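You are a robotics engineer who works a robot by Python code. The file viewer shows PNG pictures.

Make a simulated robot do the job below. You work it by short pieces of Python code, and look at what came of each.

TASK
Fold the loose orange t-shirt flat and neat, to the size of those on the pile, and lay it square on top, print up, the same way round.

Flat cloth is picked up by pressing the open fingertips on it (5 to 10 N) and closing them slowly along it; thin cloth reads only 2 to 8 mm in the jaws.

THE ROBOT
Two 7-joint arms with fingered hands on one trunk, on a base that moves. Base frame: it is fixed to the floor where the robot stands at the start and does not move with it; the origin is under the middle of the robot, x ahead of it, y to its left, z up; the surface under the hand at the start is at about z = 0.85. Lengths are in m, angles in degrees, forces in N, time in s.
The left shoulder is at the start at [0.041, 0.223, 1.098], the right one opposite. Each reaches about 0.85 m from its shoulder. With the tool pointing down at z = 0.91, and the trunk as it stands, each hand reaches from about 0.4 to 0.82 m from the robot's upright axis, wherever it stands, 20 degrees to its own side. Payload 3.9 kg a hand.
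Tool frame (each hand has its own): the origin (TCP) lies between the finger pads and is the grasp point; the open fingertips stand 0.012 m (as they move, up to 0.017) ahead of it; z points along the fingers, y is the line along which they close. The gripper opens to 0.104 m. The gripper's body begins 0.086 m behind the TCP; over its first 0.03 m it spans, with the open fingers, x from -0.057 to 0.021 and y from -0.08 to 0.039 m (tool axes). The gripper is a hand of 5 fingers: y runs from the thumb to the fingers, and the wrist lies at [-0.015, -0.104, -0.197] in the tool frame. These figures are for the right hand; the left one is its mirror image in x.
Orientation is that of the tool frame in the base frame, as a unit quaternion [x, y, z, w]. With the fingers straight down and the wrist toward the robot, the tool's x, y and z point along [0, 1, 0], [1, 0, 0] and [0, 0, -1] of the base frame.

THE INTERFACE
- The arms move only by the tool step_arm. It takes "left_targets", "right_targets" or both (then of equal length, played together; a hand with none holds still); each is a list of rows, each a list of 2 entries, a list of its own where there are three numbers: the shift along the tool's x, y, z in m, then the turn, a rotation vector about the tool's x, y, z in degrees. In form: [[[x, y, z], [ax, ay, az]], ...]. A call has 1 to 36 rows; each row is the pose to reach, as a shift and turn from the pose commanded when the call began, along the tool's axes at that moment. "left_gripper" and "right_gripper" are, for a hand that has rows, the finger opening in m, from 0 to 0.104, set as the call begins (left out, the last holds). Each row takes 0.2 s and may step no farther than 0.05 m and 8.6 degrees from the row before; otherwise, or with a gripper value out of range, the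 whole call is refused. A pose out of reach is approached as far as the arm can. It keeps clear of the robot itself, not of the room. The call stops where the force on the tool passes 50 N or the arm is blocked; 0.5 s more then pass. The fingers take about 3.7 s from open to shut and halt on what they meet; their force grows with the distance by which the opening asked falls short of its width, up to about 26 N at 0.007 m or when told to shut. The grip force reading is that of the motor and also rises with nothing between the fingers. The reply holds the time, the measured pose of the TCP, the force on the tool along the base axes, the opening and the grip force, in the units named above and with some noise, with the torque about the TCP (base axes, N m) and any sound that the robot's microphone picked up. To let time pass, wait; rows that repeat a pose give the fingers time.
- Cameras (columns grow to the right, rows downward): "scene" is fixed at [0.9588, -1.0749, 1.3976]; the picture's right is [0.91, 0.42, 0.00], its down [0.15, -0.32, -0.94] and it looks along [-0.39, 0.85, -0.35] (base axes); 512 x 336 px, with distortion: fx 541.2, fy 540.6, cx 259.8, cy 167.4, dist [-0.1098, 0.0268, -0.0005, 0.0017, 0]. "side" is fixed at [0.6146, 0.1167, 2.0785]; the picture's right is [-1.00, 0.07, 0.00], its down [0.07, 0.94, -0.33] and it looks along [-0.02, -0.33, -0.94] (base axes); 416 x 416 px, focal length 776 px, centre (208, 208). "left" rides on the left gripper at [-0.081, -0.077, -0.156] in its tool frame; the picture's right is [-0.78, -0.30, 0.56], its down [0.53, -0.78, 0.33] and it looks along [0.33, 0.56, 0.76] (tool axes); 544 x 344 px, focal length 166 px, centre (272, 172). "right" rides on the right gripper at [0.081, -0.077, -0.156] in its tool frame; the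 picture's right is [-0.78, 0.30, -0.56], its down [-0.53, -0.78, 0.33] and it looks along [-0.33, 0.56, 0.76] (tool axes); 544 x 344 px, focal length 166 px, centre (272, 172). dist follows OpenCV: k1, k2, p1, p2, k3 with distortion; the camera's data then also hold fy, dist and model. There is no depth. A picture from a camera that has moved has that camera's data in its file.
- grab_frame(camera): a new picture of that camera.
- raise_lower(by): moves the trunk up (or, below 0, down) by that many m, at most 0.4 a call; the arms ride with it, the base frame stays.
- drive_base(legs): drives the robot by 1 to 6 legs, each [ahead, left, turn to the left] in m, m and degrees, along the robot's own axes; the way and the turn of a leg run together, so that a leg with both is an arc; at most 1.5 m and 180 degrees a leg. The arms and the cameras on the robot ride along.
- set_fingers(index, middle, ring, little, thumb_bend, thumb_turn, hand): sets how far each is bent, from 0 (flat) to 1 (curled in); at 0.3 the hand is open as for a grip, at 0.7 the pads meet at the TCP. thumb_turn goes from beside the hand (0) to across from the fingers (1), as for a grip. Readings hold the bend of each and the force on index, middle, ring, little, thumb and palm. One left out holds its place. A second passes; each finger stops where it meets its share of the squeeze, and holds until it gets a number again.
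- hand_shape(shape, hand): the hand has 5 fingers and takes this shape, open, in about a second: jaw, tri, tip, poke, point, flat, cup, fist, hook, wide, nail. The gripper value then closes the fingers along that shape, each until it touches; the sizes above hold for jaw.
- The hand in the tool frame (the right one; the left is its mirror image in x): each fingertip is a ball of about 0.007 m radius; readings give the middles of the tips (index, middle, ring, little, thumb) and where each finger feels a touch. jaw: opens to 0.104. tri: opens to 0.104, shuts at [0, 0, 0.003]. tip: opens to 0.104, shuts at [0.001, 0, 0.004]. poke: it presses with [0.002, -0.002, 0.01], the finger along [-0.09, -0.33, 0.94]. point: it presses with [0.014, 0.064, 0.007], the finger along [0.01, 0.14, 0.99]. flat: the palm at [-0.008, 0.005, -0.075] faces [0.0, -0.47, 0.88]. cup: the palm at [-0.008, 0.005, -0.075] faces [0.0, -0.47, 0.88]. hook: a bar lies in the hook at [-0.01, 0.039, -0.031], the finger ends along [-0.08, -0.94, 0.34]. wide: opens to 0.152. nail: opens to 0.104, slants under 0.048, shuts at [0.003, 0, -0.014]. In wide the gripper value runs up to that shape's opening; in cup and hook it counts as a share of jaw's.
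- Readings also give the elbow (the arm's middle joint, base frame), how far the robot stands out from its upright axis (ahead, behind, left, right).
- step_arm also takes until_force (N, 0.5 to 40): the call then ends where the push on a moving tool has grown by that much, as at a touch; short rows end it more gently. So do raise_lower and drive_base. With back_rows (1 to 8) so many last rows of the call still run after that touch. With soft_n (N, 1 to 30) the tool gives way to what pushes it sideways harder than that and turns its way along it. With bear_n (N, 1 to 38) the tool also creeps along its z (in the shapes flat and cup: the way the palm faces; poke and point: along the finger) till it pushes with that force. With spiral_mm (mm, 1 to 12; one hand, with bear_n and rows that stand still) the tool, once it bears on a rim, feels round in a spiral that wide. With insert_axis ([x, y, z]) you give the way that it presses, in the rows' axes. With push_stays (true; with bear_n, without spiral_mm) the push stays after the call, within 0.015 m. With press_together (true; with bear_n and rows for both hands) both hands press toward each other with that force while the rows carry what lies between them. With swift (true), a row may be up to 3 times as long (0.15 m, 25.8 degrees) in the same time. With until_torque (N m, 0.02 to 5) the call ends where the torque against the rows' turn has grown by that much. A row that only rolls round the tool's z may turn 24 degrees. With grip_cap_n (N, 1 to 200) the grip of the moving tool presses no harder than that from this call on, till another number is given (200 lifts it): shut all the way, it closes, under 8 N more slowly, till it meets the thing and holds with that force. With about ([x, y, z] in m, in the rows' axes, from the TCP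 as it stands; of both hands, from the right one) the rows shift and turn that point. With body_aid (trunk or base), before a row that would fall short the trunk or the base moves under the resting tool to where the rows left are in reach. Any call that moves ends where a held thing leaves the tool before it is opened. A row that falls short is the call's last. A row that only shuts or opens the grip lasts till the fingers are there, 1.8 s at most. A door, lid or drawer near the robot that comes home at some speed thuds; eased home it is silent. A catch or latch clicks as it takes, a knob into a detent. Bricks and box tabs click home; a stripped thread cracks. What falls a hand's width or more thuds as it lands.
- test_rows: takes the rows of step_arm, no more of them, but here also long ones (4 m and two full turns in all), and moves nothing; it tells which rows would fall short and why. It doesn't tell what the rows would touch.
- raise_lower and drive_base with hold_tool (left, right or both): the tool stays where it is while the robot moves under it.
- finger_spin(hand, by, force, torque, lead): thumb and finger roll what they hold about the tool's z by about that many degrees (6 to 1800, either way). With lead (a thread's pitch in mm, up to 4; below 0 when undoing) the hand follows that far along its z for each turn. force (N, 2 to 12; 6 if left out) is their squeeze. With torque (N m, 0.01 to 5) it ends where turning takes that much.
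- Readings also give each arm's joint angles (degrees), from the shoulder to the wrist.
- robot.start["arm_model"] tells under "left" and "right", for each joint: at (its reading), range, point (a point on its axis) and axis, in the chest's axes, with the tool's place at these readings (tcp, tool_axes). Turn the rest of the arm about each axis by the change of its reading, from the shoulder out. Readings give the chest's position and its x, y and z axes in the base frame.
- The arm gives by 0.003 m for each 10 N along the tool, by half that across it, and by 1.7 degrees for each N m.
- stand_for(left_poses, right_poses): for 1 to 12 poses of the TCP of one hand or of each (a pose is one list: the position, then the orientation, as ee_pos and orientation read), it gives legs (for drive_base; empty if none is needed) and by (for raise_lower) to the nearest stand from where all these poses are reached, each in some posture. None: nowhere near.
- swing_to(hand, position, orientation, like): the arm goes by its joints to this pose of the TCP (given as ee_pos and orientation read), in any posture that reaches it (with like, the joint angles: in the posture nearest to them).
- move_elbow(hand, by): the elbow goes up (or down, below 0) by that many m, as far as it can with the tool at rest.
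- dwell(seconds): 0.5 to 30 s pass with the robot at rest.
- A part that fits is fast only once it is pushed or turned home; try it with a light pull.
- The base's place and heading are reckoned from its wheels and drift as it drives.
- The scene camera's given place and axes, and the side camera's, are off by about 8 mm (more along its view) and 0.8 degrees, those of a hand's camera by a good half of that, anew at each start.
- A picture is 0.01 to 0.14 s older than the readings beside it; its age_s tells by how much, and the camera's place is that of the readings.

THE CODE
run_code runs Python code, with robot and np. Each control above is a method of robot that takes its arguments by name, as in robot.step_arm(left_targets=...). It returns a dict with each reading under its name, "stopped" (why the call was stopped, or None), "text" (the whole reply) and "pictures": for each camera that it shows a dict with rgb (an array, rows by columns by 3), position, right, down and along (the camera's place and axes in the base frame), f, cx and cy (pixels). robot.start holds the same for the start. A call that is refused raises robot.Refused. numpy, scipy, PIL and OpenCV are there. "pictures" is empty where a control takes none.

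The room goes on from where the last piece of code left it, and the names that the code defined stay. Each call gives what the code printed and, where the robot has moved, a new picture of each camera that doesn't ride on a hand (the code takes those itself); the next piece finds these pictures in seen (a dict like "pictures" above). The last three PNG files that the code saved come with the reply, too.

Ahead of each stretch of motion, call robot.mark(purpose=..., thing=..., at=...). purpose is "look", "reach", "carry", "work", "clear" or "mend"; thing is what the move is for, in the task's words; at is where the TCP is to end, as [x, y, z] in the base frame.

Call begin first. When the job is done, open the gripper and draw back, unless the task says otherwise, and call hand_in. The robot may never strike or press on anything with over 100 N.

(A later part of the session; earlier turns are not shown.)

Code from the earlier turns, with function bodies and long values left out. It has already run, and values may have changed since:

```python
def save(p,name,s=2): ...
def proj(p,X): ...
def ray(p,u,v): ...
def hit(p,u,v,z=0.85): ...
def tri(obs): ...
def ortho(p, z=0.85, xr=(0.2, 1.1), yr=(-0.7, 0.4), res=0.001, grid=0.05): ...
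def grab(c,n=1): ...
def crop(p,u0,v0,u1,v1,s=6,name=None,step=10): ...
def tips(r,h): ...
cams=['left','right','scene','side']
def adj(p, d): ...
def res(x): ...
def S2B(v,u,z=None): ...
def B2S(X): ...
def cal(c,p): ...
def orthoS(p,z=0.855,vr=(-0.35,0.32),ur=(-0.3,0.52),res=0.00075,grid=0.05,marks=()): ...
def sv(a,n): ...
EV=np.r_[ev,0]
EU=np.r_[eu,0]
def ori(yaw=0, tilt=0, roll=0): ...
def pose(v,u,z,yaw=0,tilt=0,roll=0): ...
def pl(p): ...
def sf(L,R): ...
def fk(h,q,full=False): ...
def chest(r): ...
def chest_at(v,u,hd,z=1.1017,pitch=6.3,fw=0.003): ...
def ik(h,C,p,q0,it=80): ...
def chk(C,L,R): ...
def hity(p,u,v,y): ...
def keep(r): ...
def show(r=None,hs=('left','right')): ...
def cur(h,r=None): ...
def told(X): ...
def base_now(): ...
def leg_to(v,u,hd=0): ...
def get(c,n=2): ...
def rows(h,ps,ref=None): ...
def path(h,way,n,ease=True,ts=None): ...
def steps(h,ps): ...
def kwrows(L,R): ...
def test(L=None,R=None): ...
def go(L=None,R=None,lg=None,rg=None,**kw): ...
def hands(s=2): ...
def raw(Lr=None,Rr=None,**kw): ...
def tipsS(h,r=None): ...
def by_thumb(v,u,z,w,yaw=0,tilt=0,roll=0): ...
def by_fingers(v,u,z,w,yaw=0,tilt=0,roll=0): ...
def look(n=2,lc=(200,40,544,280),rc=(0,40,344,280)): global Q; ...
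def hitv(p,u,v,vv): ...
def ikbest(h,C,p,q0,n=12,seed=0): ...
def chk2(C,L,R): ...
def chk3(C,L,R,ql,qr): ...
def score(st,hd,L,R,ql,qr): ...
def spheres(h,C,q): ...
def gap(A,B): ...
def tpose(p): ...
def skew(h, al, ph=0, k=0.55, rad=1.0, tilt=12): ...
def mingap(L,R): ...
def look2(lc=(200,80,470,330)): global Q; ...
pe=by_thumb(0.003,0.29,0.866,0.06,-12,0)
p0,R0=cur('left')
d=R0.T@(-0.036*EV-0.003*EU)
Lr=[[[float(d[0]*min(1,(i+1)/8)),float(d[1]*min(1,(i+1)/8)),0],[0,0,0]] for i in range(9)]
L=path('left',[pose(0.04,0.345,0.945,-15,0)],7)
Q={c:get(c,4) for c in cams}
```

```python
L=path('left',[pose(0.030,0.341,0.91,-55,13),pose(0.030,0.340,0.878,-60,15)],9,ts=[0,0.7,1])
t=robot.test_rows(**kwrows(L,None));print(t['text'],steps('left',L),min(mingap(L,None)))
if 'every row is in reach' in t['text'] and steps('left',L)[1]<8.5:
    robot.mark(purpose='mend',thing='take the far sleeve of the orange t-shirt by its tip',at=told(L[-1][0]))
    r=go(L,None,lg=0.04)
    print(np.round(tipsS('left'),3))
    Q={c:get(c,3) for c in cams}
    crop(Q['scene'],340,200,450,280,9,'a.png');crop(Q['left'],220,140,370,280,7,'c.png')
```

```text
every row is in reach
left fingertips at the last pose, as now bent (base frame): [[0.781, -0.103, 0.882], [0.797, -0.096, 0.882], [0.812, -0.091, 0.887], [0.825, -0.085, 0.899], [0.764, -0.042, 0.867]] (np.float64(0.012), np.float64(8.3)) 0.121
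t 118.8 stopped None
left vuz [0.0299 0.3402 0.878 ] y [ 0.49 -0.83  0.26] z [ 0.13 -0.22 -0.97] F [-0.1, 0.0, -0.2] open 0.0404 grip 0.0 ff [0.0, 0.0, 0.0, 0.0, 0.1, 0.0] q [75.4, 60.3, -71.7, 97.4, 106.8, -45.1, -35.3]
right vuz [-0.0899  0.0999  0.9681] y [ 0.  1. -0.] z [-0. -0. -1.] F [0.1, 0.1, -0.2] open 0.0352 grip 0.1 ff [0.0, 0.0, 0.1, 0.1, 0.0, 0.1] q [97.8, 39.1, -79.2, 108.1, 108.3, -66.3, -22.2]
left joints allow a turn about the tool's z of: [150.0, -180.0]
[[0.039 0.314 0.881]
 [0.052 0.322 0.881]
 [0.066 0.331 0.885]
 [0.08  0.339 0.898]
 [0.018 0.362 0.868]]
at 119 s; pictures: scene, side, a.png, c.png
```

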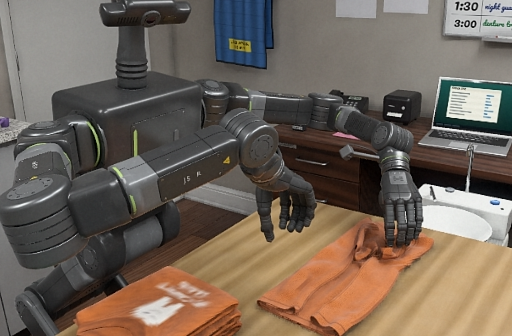

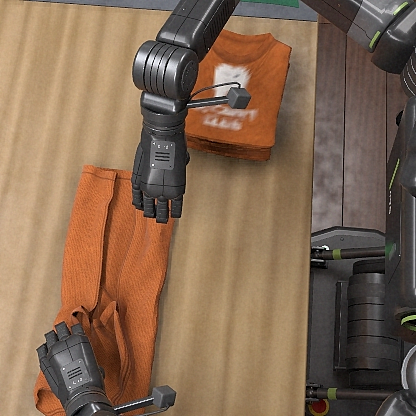

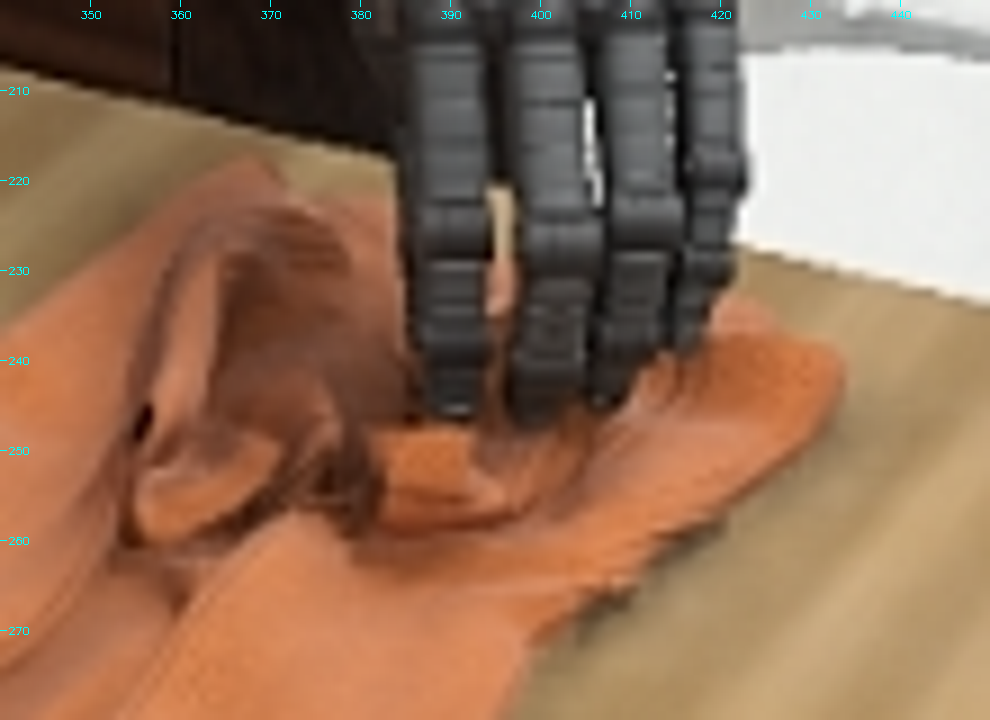

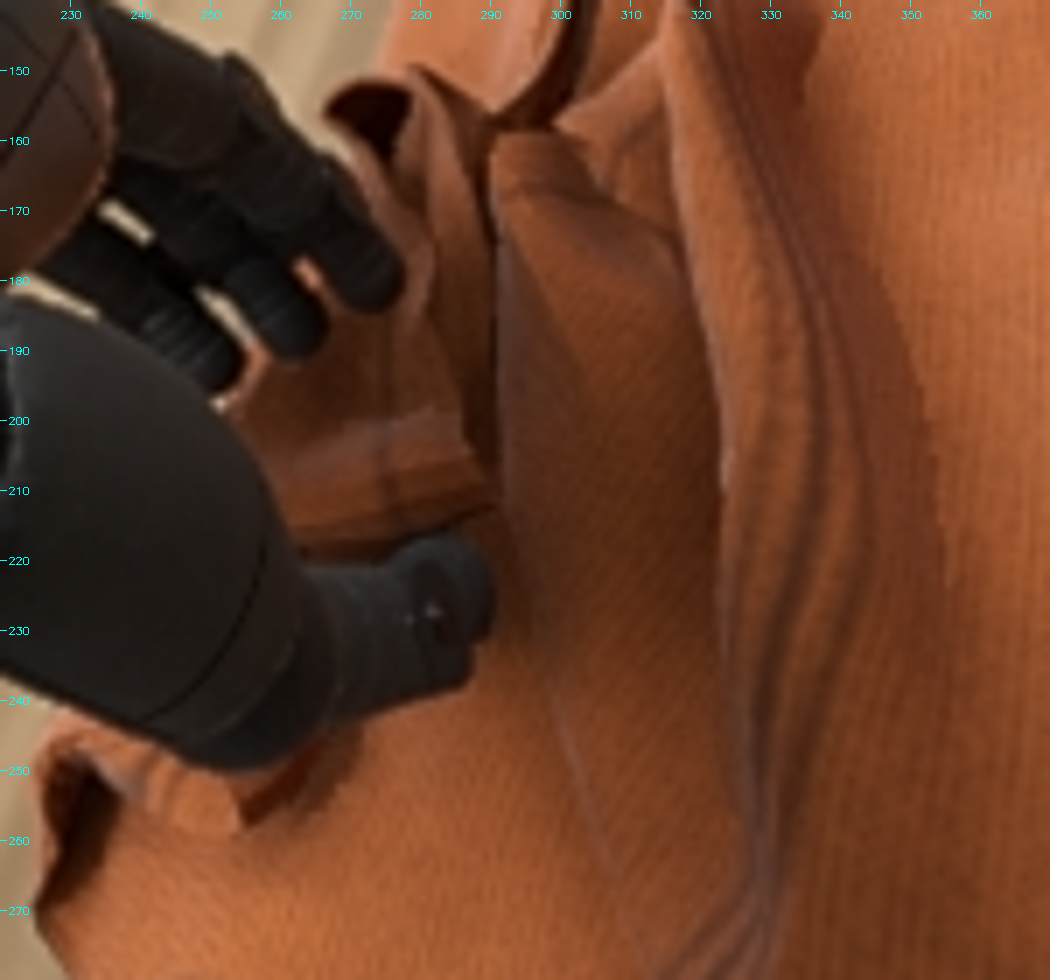

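```python
L=[pose(0.030,0.340,z,-60,15) for z in (0.876,0.875,0.874,0.874,0.874,0.874,0.874,0.874)]
r=go(L,None,lg=0.0)
print(np.round(tipsS('left'),3))
L=path('left',[pose(0.035,0.340,0.905,-60,12),pose(0.08,0.338,0.965,-55,5)],6)
robot.mark(purpose='mend',thing='open out the far sleeve of the orange t-shirt',at=told(L[-1][0]))
r=go(L,None)
Q={c:get(c,2) for c in cams}
crop(Q['scene'],320,170,470,290,7,'a.png');crop(Q['left'],200,120,420,320,5,'c.png')
```

```text
t 120.9 stopped None
left vuz [0.0304 0.3397 0.8742] y [ 0.48 -0.84  0.26] z [ 0.13 -0.22 -0.97] F [0.0, 0.1, 0.0] open 0.0 grip 23.4 ff [0.1, 0.0, 0.0, 0.1, 0.0, 0.1] q [74.9, 59.9, -71.6, 96.8, 107.3, -45.2, -36.5]
right vuz [-0.0898  0.0998  0.9679] y [ 0.  1. -0.] z [-0. -0. -1.] F [0.0, 0.2, -0.2] open 0.0352 grip 0.0 ff [0.0, 0.0, 0.0, 0.1, 0.0, 0.0] q [97.7, 39.1, -79.2, 108.1, 108.3, -66.3, -22.2]
left joints allow a turn about the tool's z of: [150.0, -180.0]
[[0.026 0.334 0.871]
 [0.041 0.343 0.87 ]
 [0.054 0.352 0.873]
 [0.067 0.362 0.887]
 [0.025 0.348 0.867]]
t 122.6 stopped None
left vuz [0.0798 0.3378 0.9648] y [ 0.57 -0.82  0.09] z [ 0.05 -0.07 -1.  ] F [-0.2, -0.2, -0.5] open 0.0 grip 25.9 ff [0.1, 0.1, 0.0, 0.0, 0.0, 0.0] q [91.8, 48.9, -73.2, 84.2, 100.8, -63.7, -22.6]
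right vuz [-0.0895  0.0995  0.9677] y [ 0.  1. -0.] z [-0. -0. -1.] F [0.0, 0.1, 0.0] open 0.0352 grip 0.2 ff [0.0, 0.1, 0.1, 0.0, 0.0, 0.1] q [97.6, 39.2, -79.3, 108.1, 108.2, -66.2, -22.2]
left joints allow a turn about the tool's z of: [80.0, -200.0]
at 125 s; pictures: scene, side, a.png, c.png
```

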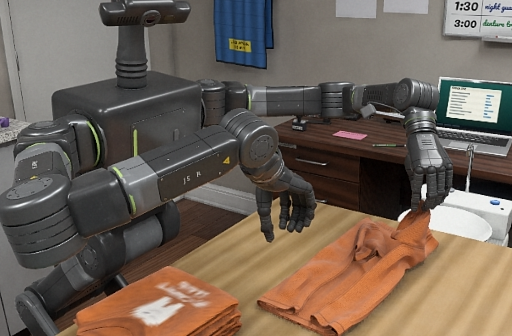

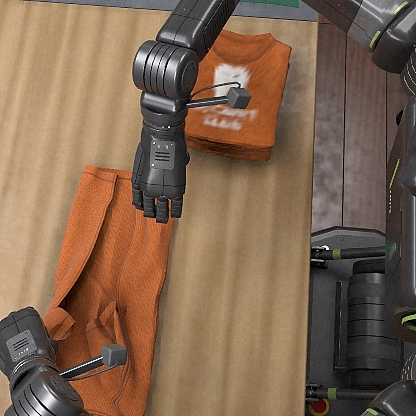

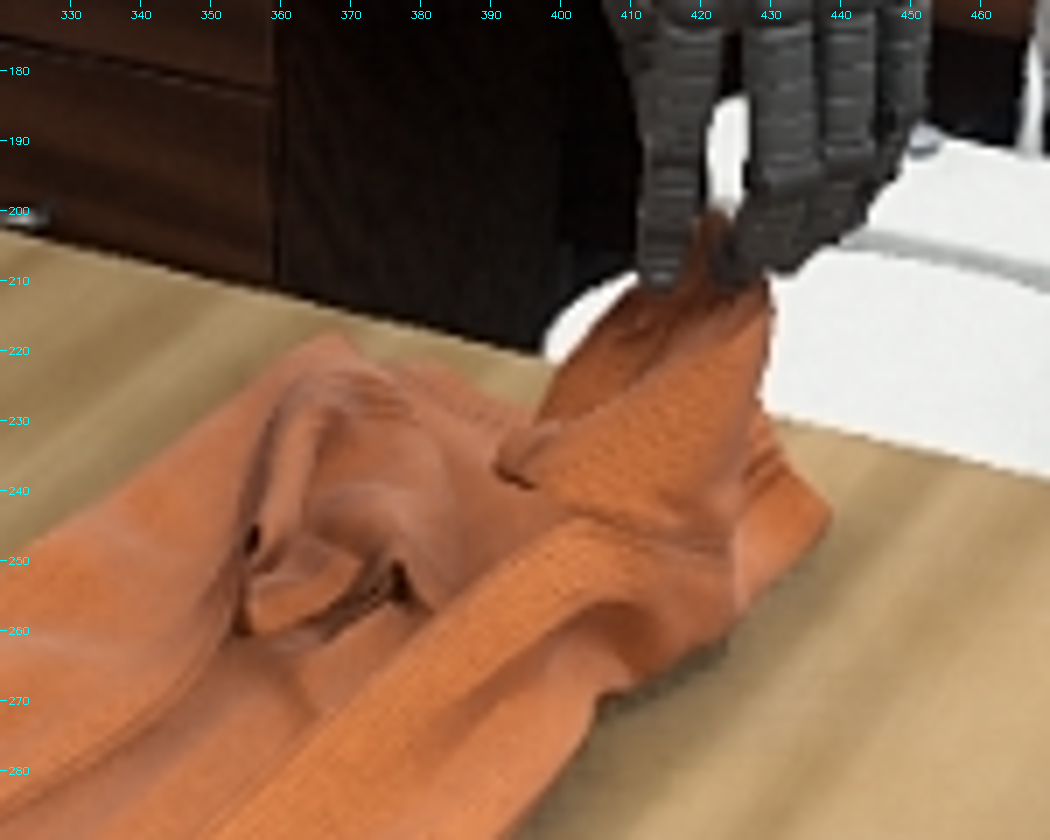

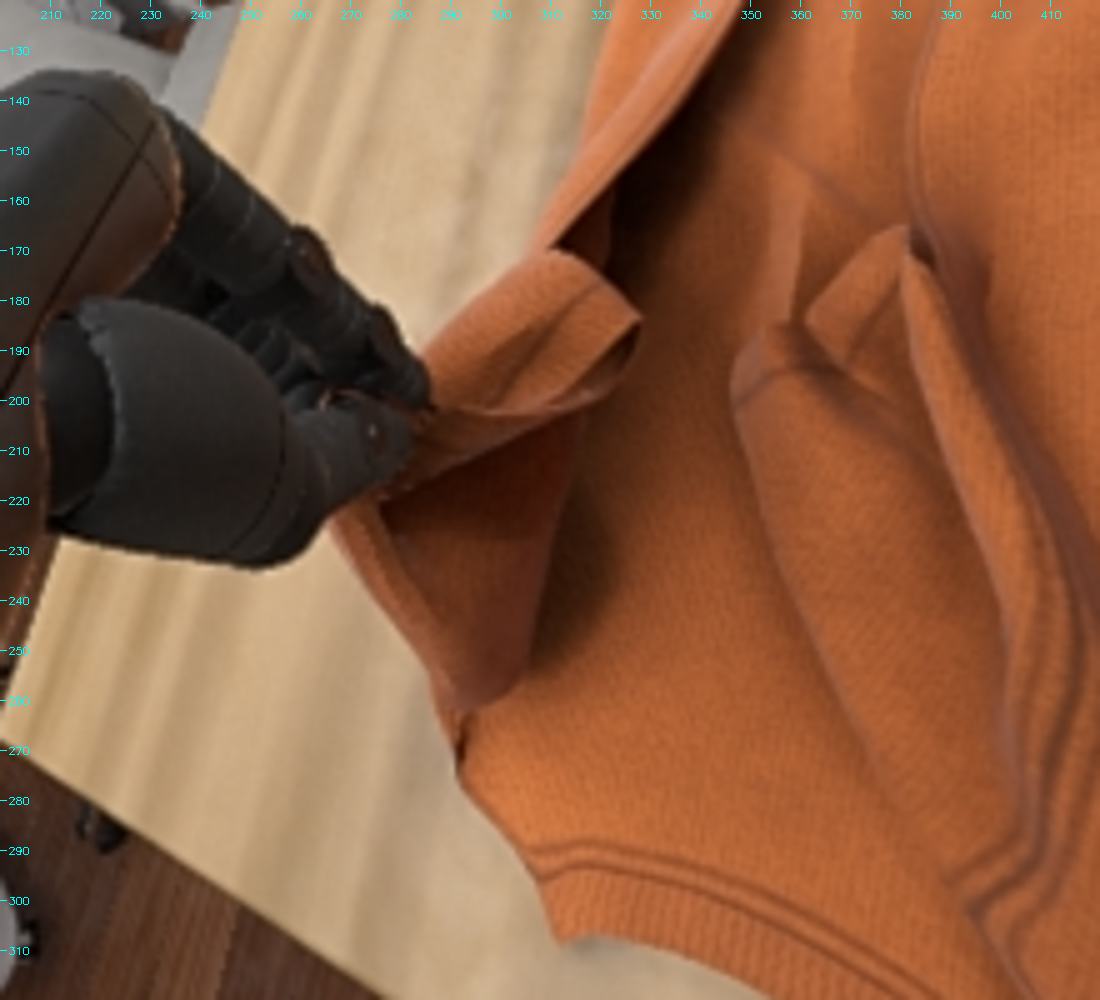

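```python
L=path('left',[pose(0.185,0.345,0.978,-55,0)],11)
R=path('right',[pose(-0.02,0.25,0.95,45),pose(0.016,0.303,0.915,28)],11)
t=robot.test_rows(**kwrows(L,R));g=mingap(L,R);print(t['text'],steps('left',L),steps('right',R),g)
if 'every row is in reach' in t['text'] and steps('right',R)[1]<8.5 and min(g)>0.015:
    robot.mark(purpose='mend',thing='take the near sleeve of the orange t-shirt by its tip',at=told(S2B(0.018,0.305,0.873)))
    r=go(L,R,rg=0.03)
    print(np.round(tipsS('right'),3))
    Q={c:get(c,3) for c in cams}
    crop(Q['scene'],320,170,490,300,7,'a.png');crop(Q['right'],160,130,340,300,6,'b.png');crop(Q['left'],250,80,544,344,4,'c.png')
```

```text
every row is in reach
left fingertips at the last pose, as now bent (base frame): [[0.923, -0.095, 0.974], [0.941, -0.085, 0.974], [0.953, -0.079, 0.977], [0.969, -0.074, 0.99], [0.928, -0.085, 0.976]]
right fingertips at the last pose, as now bent (base frame): [[0.777, -0.09, 0.913], [0.782, -0.107, 0.913], [0.788, -0.122, 0.917], [0.795, -0.135, 0.929], [0.732, -0.112, 0.914]] (np.float64(0.012), np.float64(0.6)) (np.float64(0.026), np.float64(7.3)) [0.178, 0.166, 0.153, 0.137, 0.124, 0.11, 0.096, 0.086, 0.082, 0.082, 0.064]
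t 128.4 stopped None
left vuz [0.1851 0.3453 0.9777] y [ 0.58 -0.82  0.  ] z [ 0.  0. -1.] F [-0.2, -0.3, -0.4] open 0.0 grip 26.0 ff [0.0, 0.0, 0.0, 0.0, 0.0, 0.0] q [98.2, 25.2, -72.8, 39.0, 101.4, -74.7, -42.7]
right vuz [0.0158 0.3038 0.9161] y [ 0.88  0.47 -0.  ] z [-0.  0. -1.] F [0.1, 0.0, 0.0] open 0.0296 grip 0.1 ff [0.0, 0.0, 0.0, 0.0, 0.1, 0.0] q [102.8, -1.6, -95.3, 79.7, 65.8, -64.8, 61.0]
left joints allow a turn about the tool's z of: [10.0, -130.0]
right joints allow a turn about the tool's z of: [60.0, -90.0]
[[ 0.032  0.32   0.913]
 [ 0.04   0.305  0.912]
 [ 0.05   0.29   0.916]
 [ 0.058  0.278  0.927]
 [-0.005  0.293  0.913]]
at 129 s; pictures: scene, side, a.png, b.png, c.png
```

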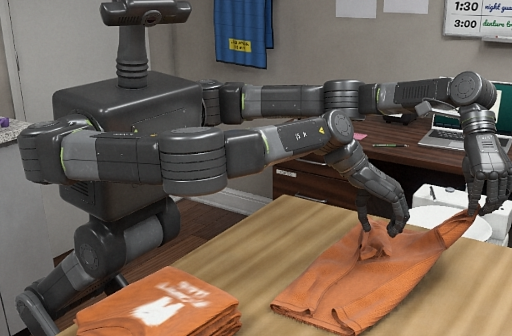

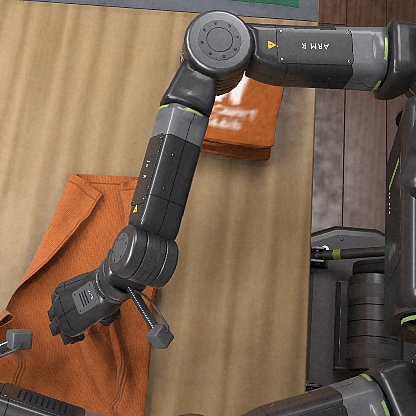

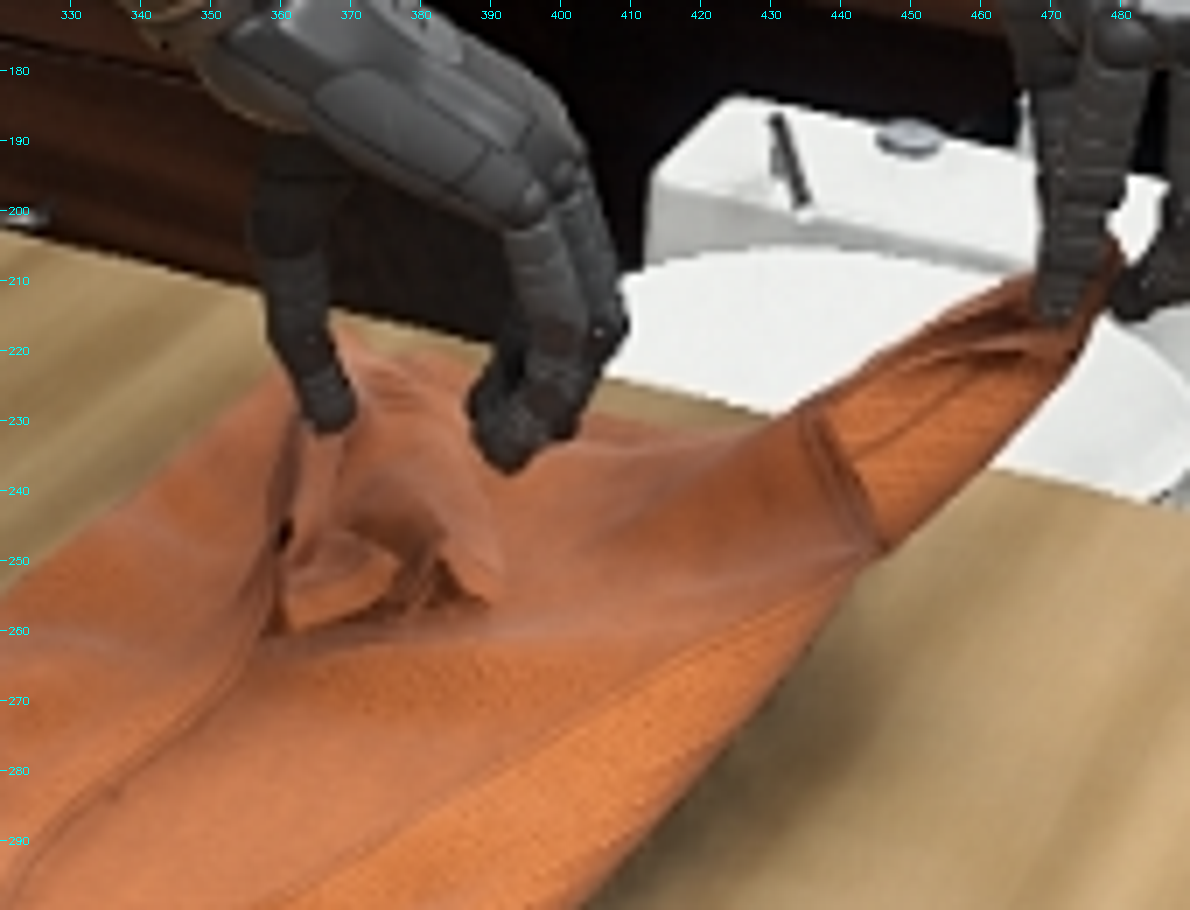

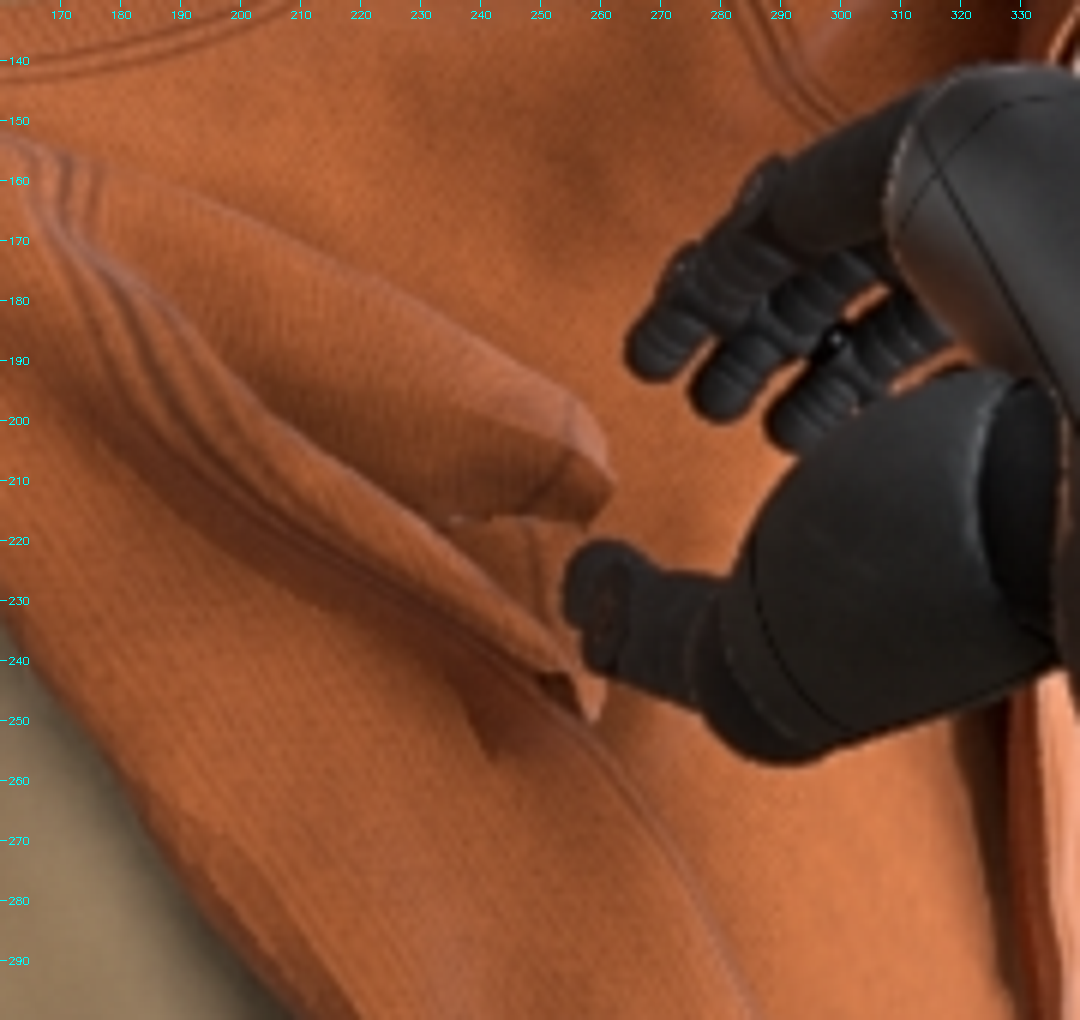

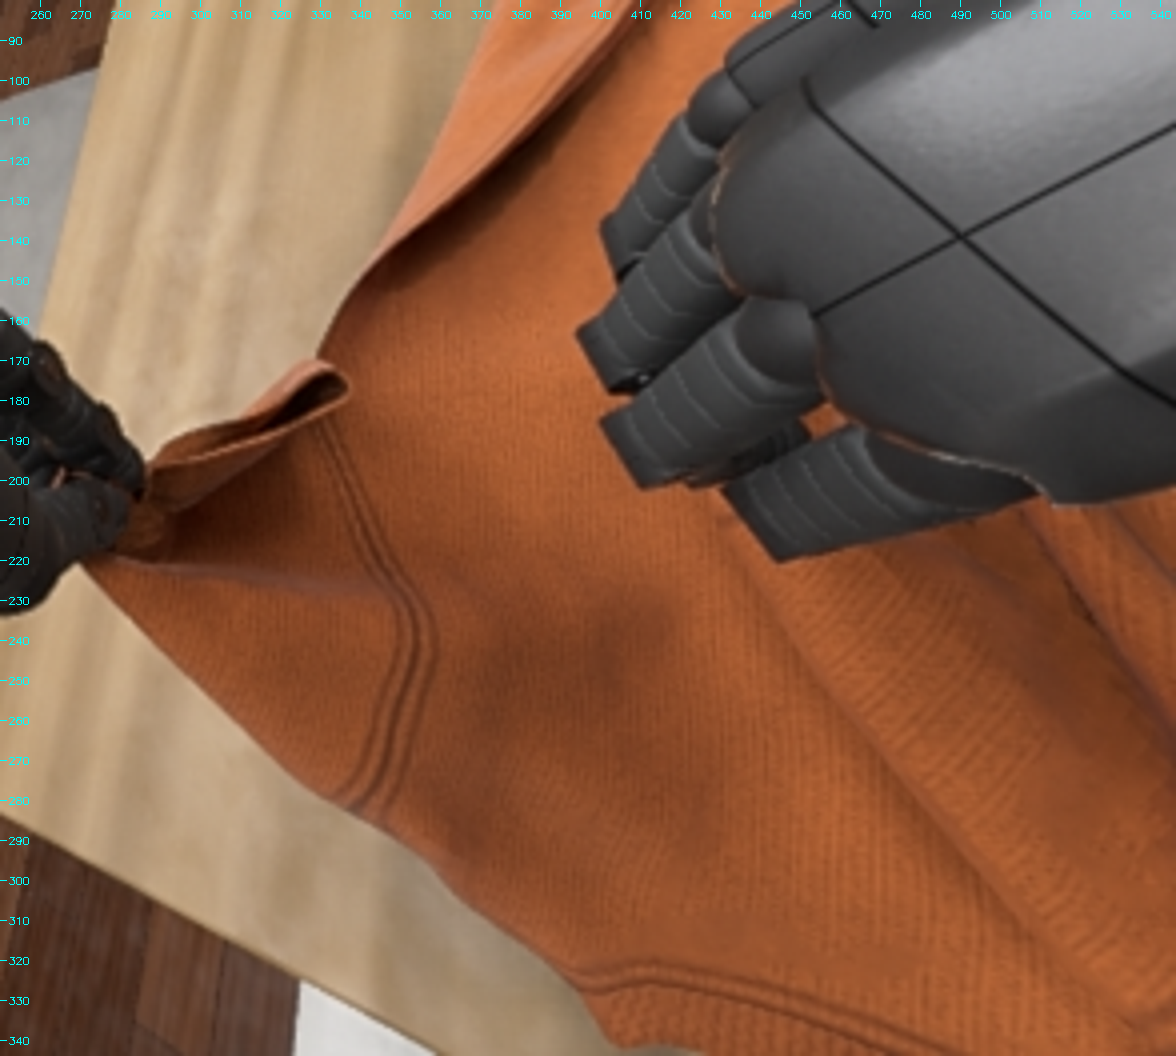

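```python
for n,a,b in[('near tip apex',(262,209),(382.5,249.5)),('cuff kink',(257,217),(375.5,249.5)),('near low',(258.5,249.5),(360,259)),('sh seam',(172,155),(382,229))]:
    X,e=tri([(Q['right'],*a),(Q['scene'],*b)]);print(n,np.round(B2S(X),3),e)
sv(np.hstack([orthoS(Q['right'],z=z,vr=(-0.11,0.14),ur=(0.2,0.47),res=0.00045,grid=0.02) for z in(0.857,0.875)]),'a.png')
sv(orthoS(Q['side'],z=0.86,vr=(-0.13,0.2),ur=(-0.02,0.48),res=0.00045,grid=0.02),'b.png')
```

```text
near tip apex [0.029 0.297 0.874] [array([-0.5,  1.1]), array([ 0.8, -0.3])]
cuff kink [0.017 0.293 0.872] [array([-0.7,  1.6]), array([ 1.1, -0.3])]
near low [-0.001  0.258  0.862] [array([-0.5,  1.3]), array([ 0.9, -0.1])]
sh seam [-0.02   0.415  0.856] [array([-0.1,  0.2]), array([ 0.1, -0. ])]
at 129 s; pictures: a.png, b.png
```

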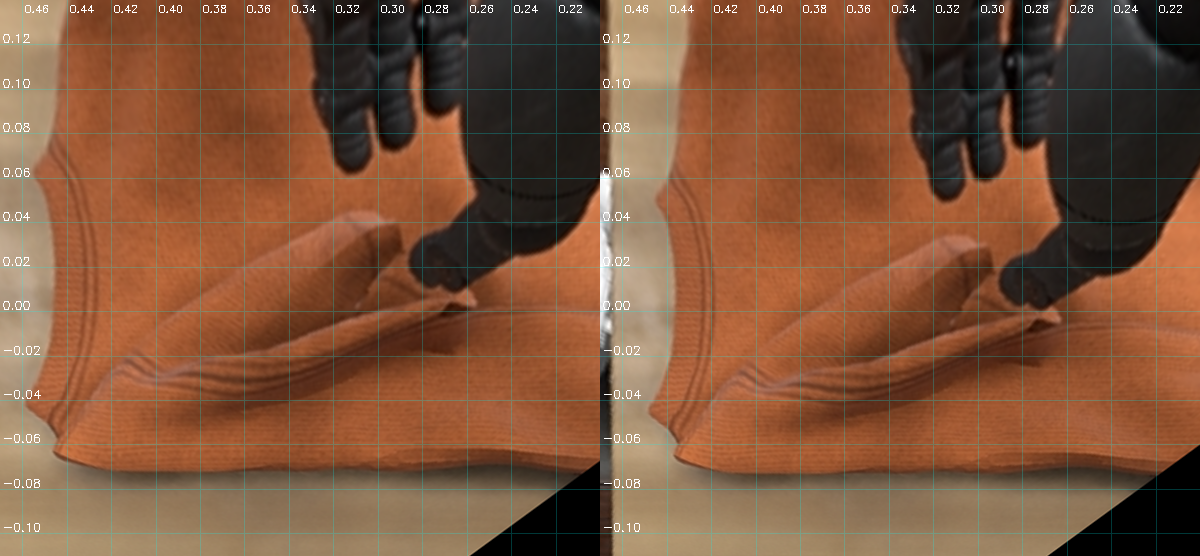

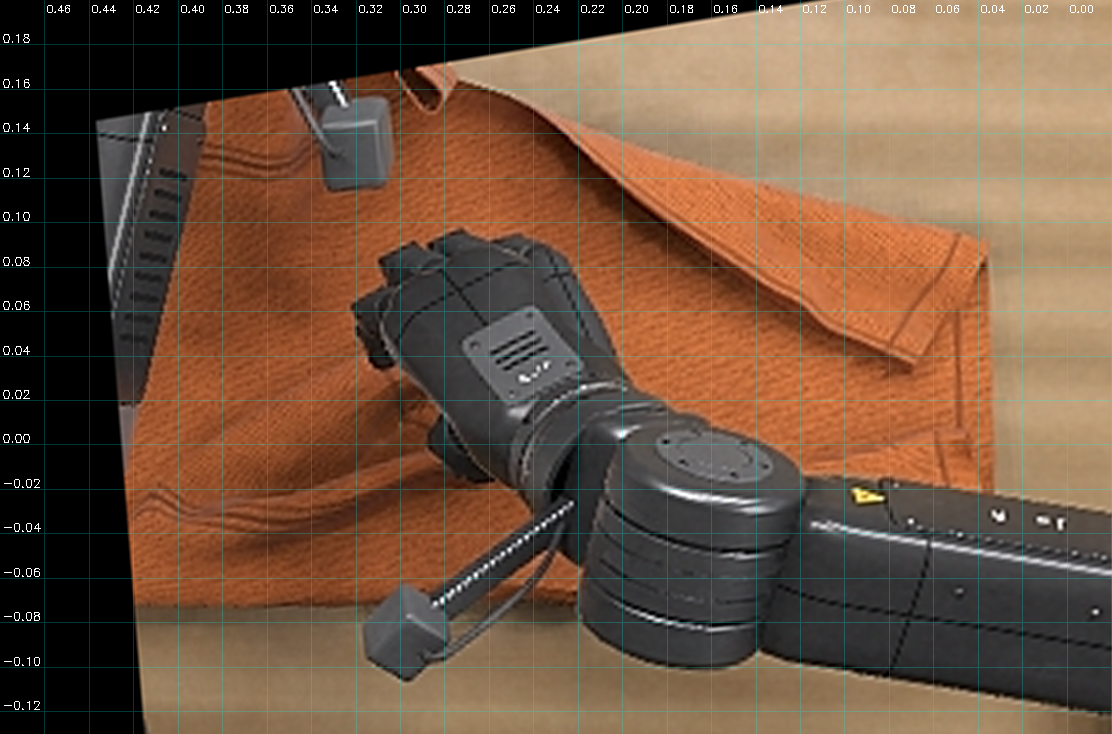

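```python
R=path('right',[pose(0.027,0.314,0.89,28,-4),pose(0.027,0.314,0.871,28,-5)],4)
r=go(None,R)
R=[pose(0.027-0.006*min(1,(i+1)/5),0.314-0.003*min(1,(i+1)/5),0.871,28,-5) for i in range(7)]
r=go(None,R,rg=0.0)
print(np.round(tipsS('right'),3))
R=path('right',[pose(0.016,0.315,0.90,28,-4),pose(-0.03,0.335,0.95,32,0)],6)
robot.mark(purpose='mend',thing='open out the near sleeve of the orange t-shirt',at=told(S2B(-0.12,0.35,0.99)))
r=go(None,R)
Q={c:get(c,2) for c in cams}
crop(Q['scene'],300,160,490,300,6,'a.png');crop(Q['right'],130,110,340,320,5,'b.png');crop(Q['left'],250,80,544,344,4,'c.png')
```

```text
t 129.9 stopped None
left vuz [0.1844 0.345  0.9776] y [ 0.58 -0.82  0.  ] z [ 0.  0. -1.] F [-0.2, -0.2, -0.2] open 0.0 grip 25.6 ff [0.0, 0.1, 0.0, 0.0, 0.1, 0.0] q [98.3, 25.3, -72.7, 39.3, 101.4, -74.8, -42.4]
right vuz [0.0276 0.3142 0.8707] y [ 0.88  0.47 -0.08] z [-0.07 -0.04 -1.  ] F [-0.2, 0.2, 0.2] open 0.0296 grip 0.0 ff [0.0, 0.0, 0.1, 0.1, 0.1, 0.0] q [96.3, -6.3, -93.9, 69.4, 65.6, -65.5, 53.8]
right joints allow a turn about the tool's z of: [50.0, -70.0]
t 131.7 stopped None
left vuz [0.1845 0.3449 0.9775] y [ 0.58 -0.82  0.  ] z [ 0.  0. -1.] F [-0.1, -0.2, -0.2] open 0.0 grip 25.6 ff [0.1, 0.1, 0.0, 0.0, 0.0, 0.0] q [98.3, 25.3, -72.7, 39.3, 101.4, -74.8, -42.4]
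right vuz [0.021  0.311  0.8715] y [ 0.88  0.47 -0.09] z [-0.08 -0.04 -1.  ] F [-0.1, 0.2, 0.2] open 0.0 grip 26.0 ff [0.1, 0.0, 0.1, 0.0, 0.1, 0.1] q [96.4, -5.4, -93.6, 71.2, 65.9, -66.2, 54.6]
right joints allow a turn about the tool's z of: [50.0, -80.0]
[[0.019 0.318 0.867]
 [0.027 0.302 0.867]
 [0.034 0.287 0.871]
 [0.044 0.274 0.883]
 [0.012 0.306 0.869]]
t 133.4 stopped None
left vuz [0.1843 0.3449 0.9775] y [ 0.58 -0.82  0.  ] z [ 0.  0. -1.] F [-0.2, -0.2, -0.3] open 0.0 grip 25.8 ff [0.0, 0.0, 0.0, 0.0, 0.0, 0.0] q [98.2, 25.2, -72.7, 39.0, 101.4, -74.8, -42.6]
right vuz [-0.0306  0.335   0.9497] y [0.85 0.53 0.  ] z [ 0.  0. -1.] F [-0.3, 0.4, -0.1] open 0.0 grip 25.8 ff [0.0, 0.0, 0.0, 0.1, 0.0, 0.0] q [103.7, -5.0, -89.3, 83.5, 64.9, -71.4, 61.8]
right joints allow a turn about the tool's z of: [50.0, -100.0]
at 134 s; pictures: scene, side, a.png, b.png, c.png
```

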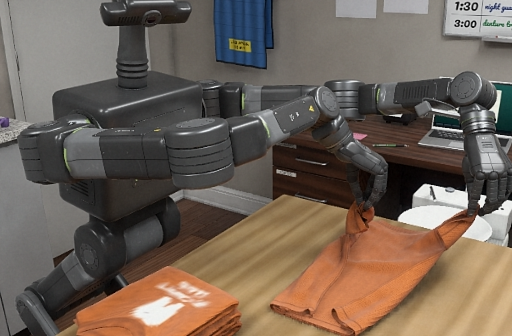

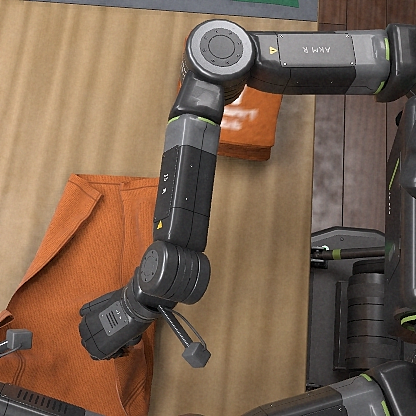

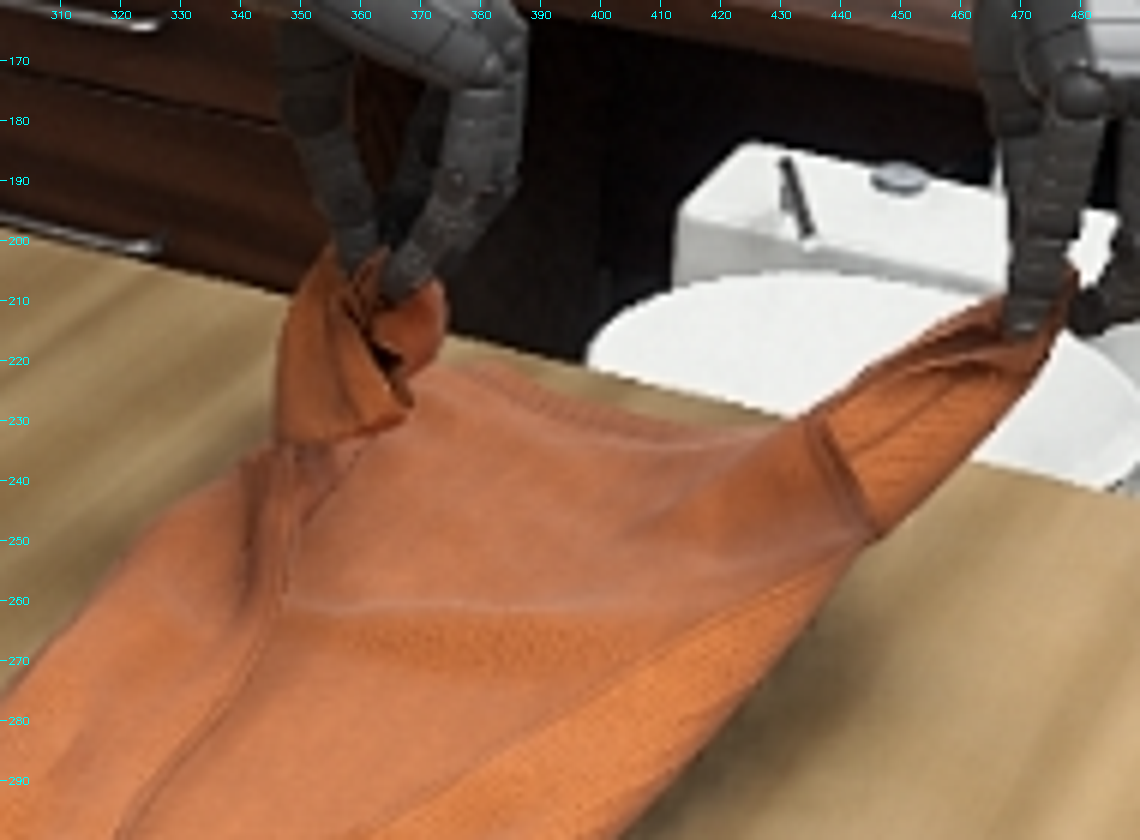

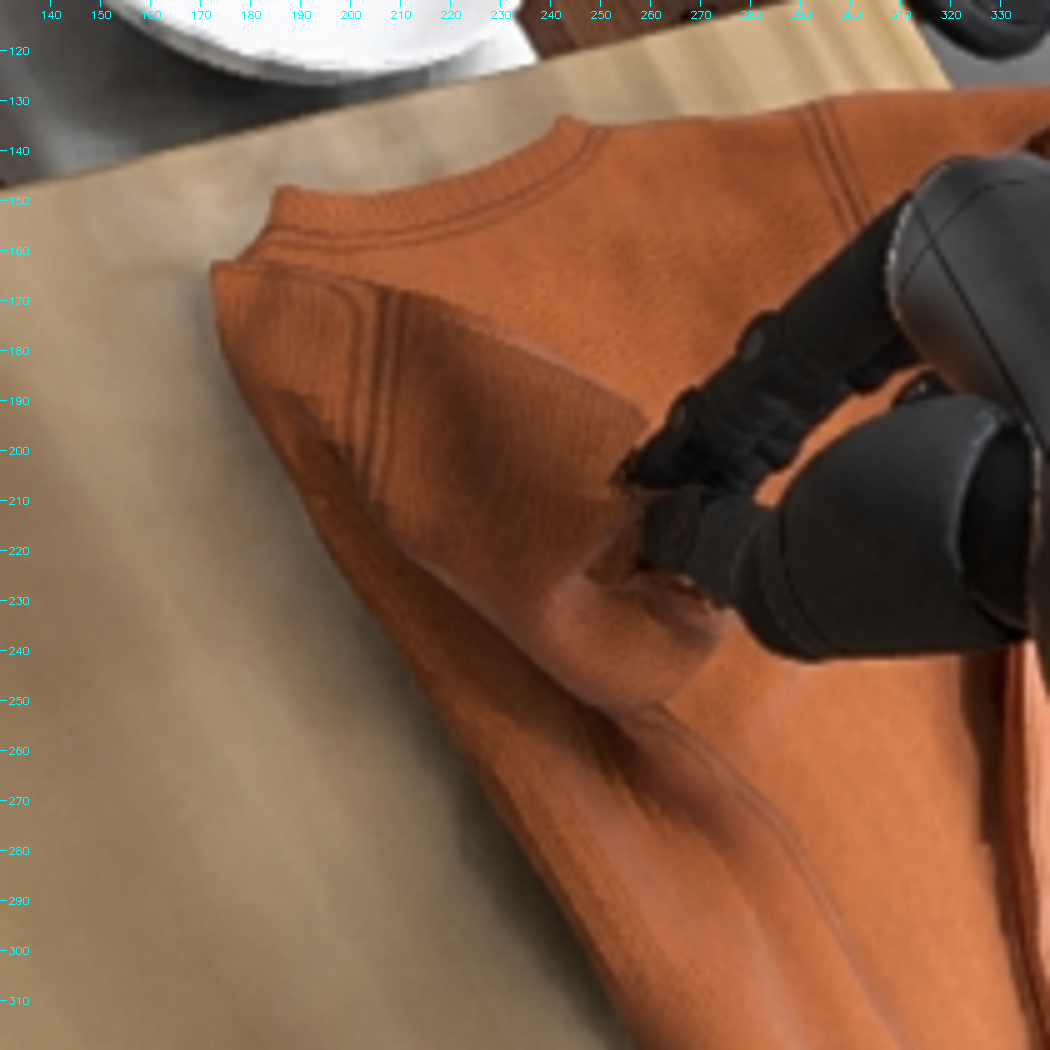

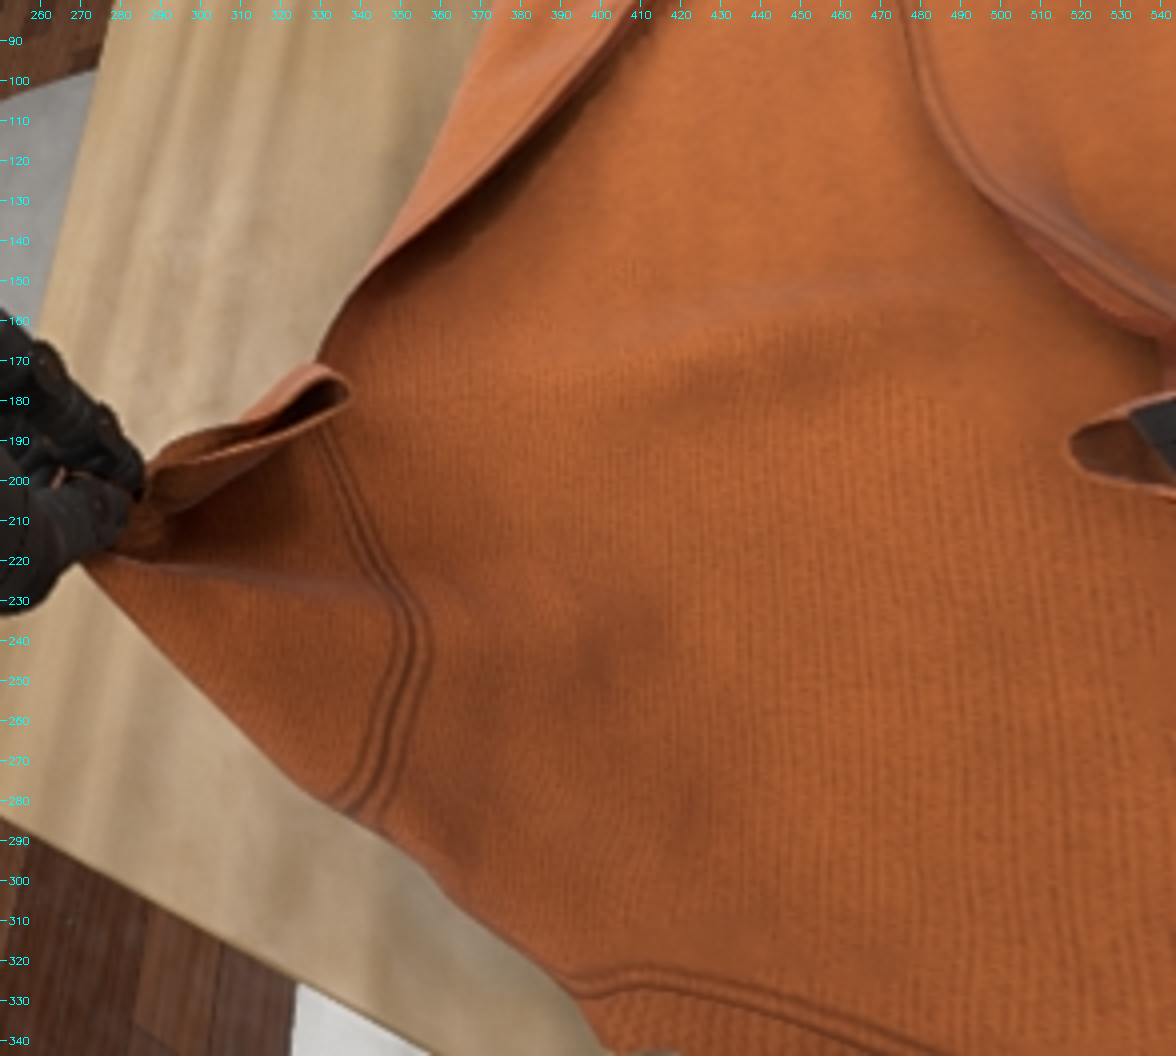

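```python
R=path('right',[pose(-0.08,0.335,0.98,32,0),pose(-0.135,0.335,0.975,32,0)],6)
L=path('left',[pose(0.182,0.355,0.975,-55,0)],6)
t=robot.test_rows(**kwrows(L,R));g=mingap(L,R);print(t['text'],steps('right',R),g)
if 'every row is in reach' in t['text'] and min(g)>0.015:
    r=go(L,R)
    Q={c:get(c,2) for c in cams}
    crop(Q['scene'],260,150,500,336,5,'a.png');crop(Q['right'],130,90,380,320,4,'b.png')
    sv(np.vstack([orthoS(Q['side'],z=0.86,vr=(-0.15,0.2),ur=(-0.02,0.5),res=0.0006,grid=0.02),orthoS(Q['left'],z=0.857,vr=(-0.15,0.2),ur=(-0.02,0.5),res=0.0006,grid=0.02)]),'c.png')
```

```text
every row is in reach
left fingertips at the last pose, as now bent (base frame): [[0.923, -0.084, 0.971], [0.94, -0.075, 0.971], [0.953, -0.069, 0.974], [0.968, -0.064, 0.987], [0.928, -0.074, 0.973]]
right fingertips at the last pose, as now bent (base frame): [[0.61, -0.042, 0.971], [0.618, -0.056, 0.97], [0.623, -0.074, 0.975], [0.63, -0.088, 0.987], [0.603, -0.053, 0.971]] (np.float64(0.022), np.float64(0.1)) [0.035, 0.029, 0.024, 0.02, 0.012, 0.005]
at 134 s; pictures: scene, side
```

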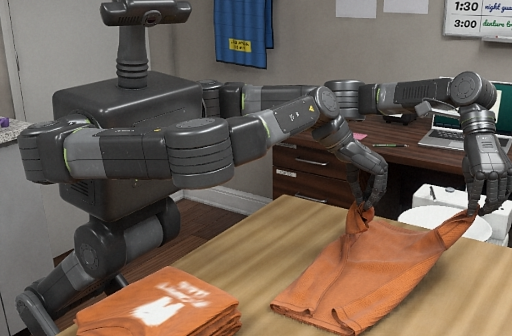

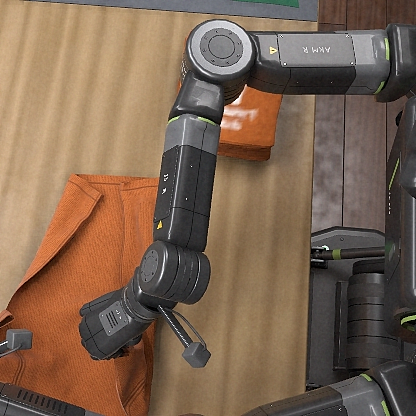

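```python
R=path('right',[pose(-0.08,0.333,0.978,45,0),pose(-0.135,0.333,0.972,55,0)],6)
L=path('left',[pose(0.182,0.355,0.975,-55,0)],6)
t=robot.test_rows(**kwrows(L,R));g=mingap(L,R);print(t['text'],steps('right',R),g)
if 'every row is in reach' in t['text'] and min(g)>0.025:
    r=go(L,R)
    Q={c:get(c,2) for c in cams}
    crop(Q['scene'],260,150,500,336,5,'a.png');crop(Q['right'],130,90,380,320,4,'b.png')
    sv(np.vstack([orthoS(Q['side'],z=0.86,vr=(-0.15,0.2),ur=(-0.02,0.5),res=0.0006,grid=0.02),orthoS(Q['left'],z=0.857,vr=(-0.15,0.2),ur=(-0.02,0.5),res=0.0006,grid=0.02)]),'c.png')
```

```text
every row is in reach
left fingertips at the last pose, as now bent (base frame): [[0.923, -0.084, 0.971], [0.94, -0.075, 0.971], [0.953, -0.069, 0.974], [0.968, -0.064, 0.987], [0.928, -0.074, 0.973]]
right fingertips at the last pose, as now bent (base frame): [[0.607, -0.045, 0.968], [0.62, -0.055, 0.967], [0.632, -0.07, 0.972], [0.643, -0.08, 0.984], [0.605, -0.058, 0.968]] (np.float64(0.022), np.float64(5.3)) [0.039, 0.041, 0.047, 0.048, 0.046, 0.046]
t 135.4 stopped None
left vuz [0.1824 0.3548 0.9756] y [ 0.57 -0.82 -0.  ] z [-0. -0. -1.] F [0.0, -0.2, -0.2] open 0.0 grip 26.0 ff [0.0, 0.0, 0.0, 0.0, 0.1, 0.0] q [98.0, 26.0, -72.2, 38.7, 101.8, -75.6, -44.1]
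right vuz [-0.1353  0.3327  0.972 ] y [ 0.57  0.82 -0.  ] z [ 0. -0. -1.] F [0.3, 0.1, -0.3] open 0.0 grip 26.1 ff [0.0, 0.0, 0.0, 0.1, 0.0, 0.1] q [105.0, -0.5, -84.6, 101.1, 71.3, -68.9, 51.6]
left joints allow a turn about the tool's z of: [10.0, -130.0]
right joints allow a turn about the tool's z of: [70.0, -110.0]
at 136 s; pictures: scene, side, a.png, b.png, c.png
```

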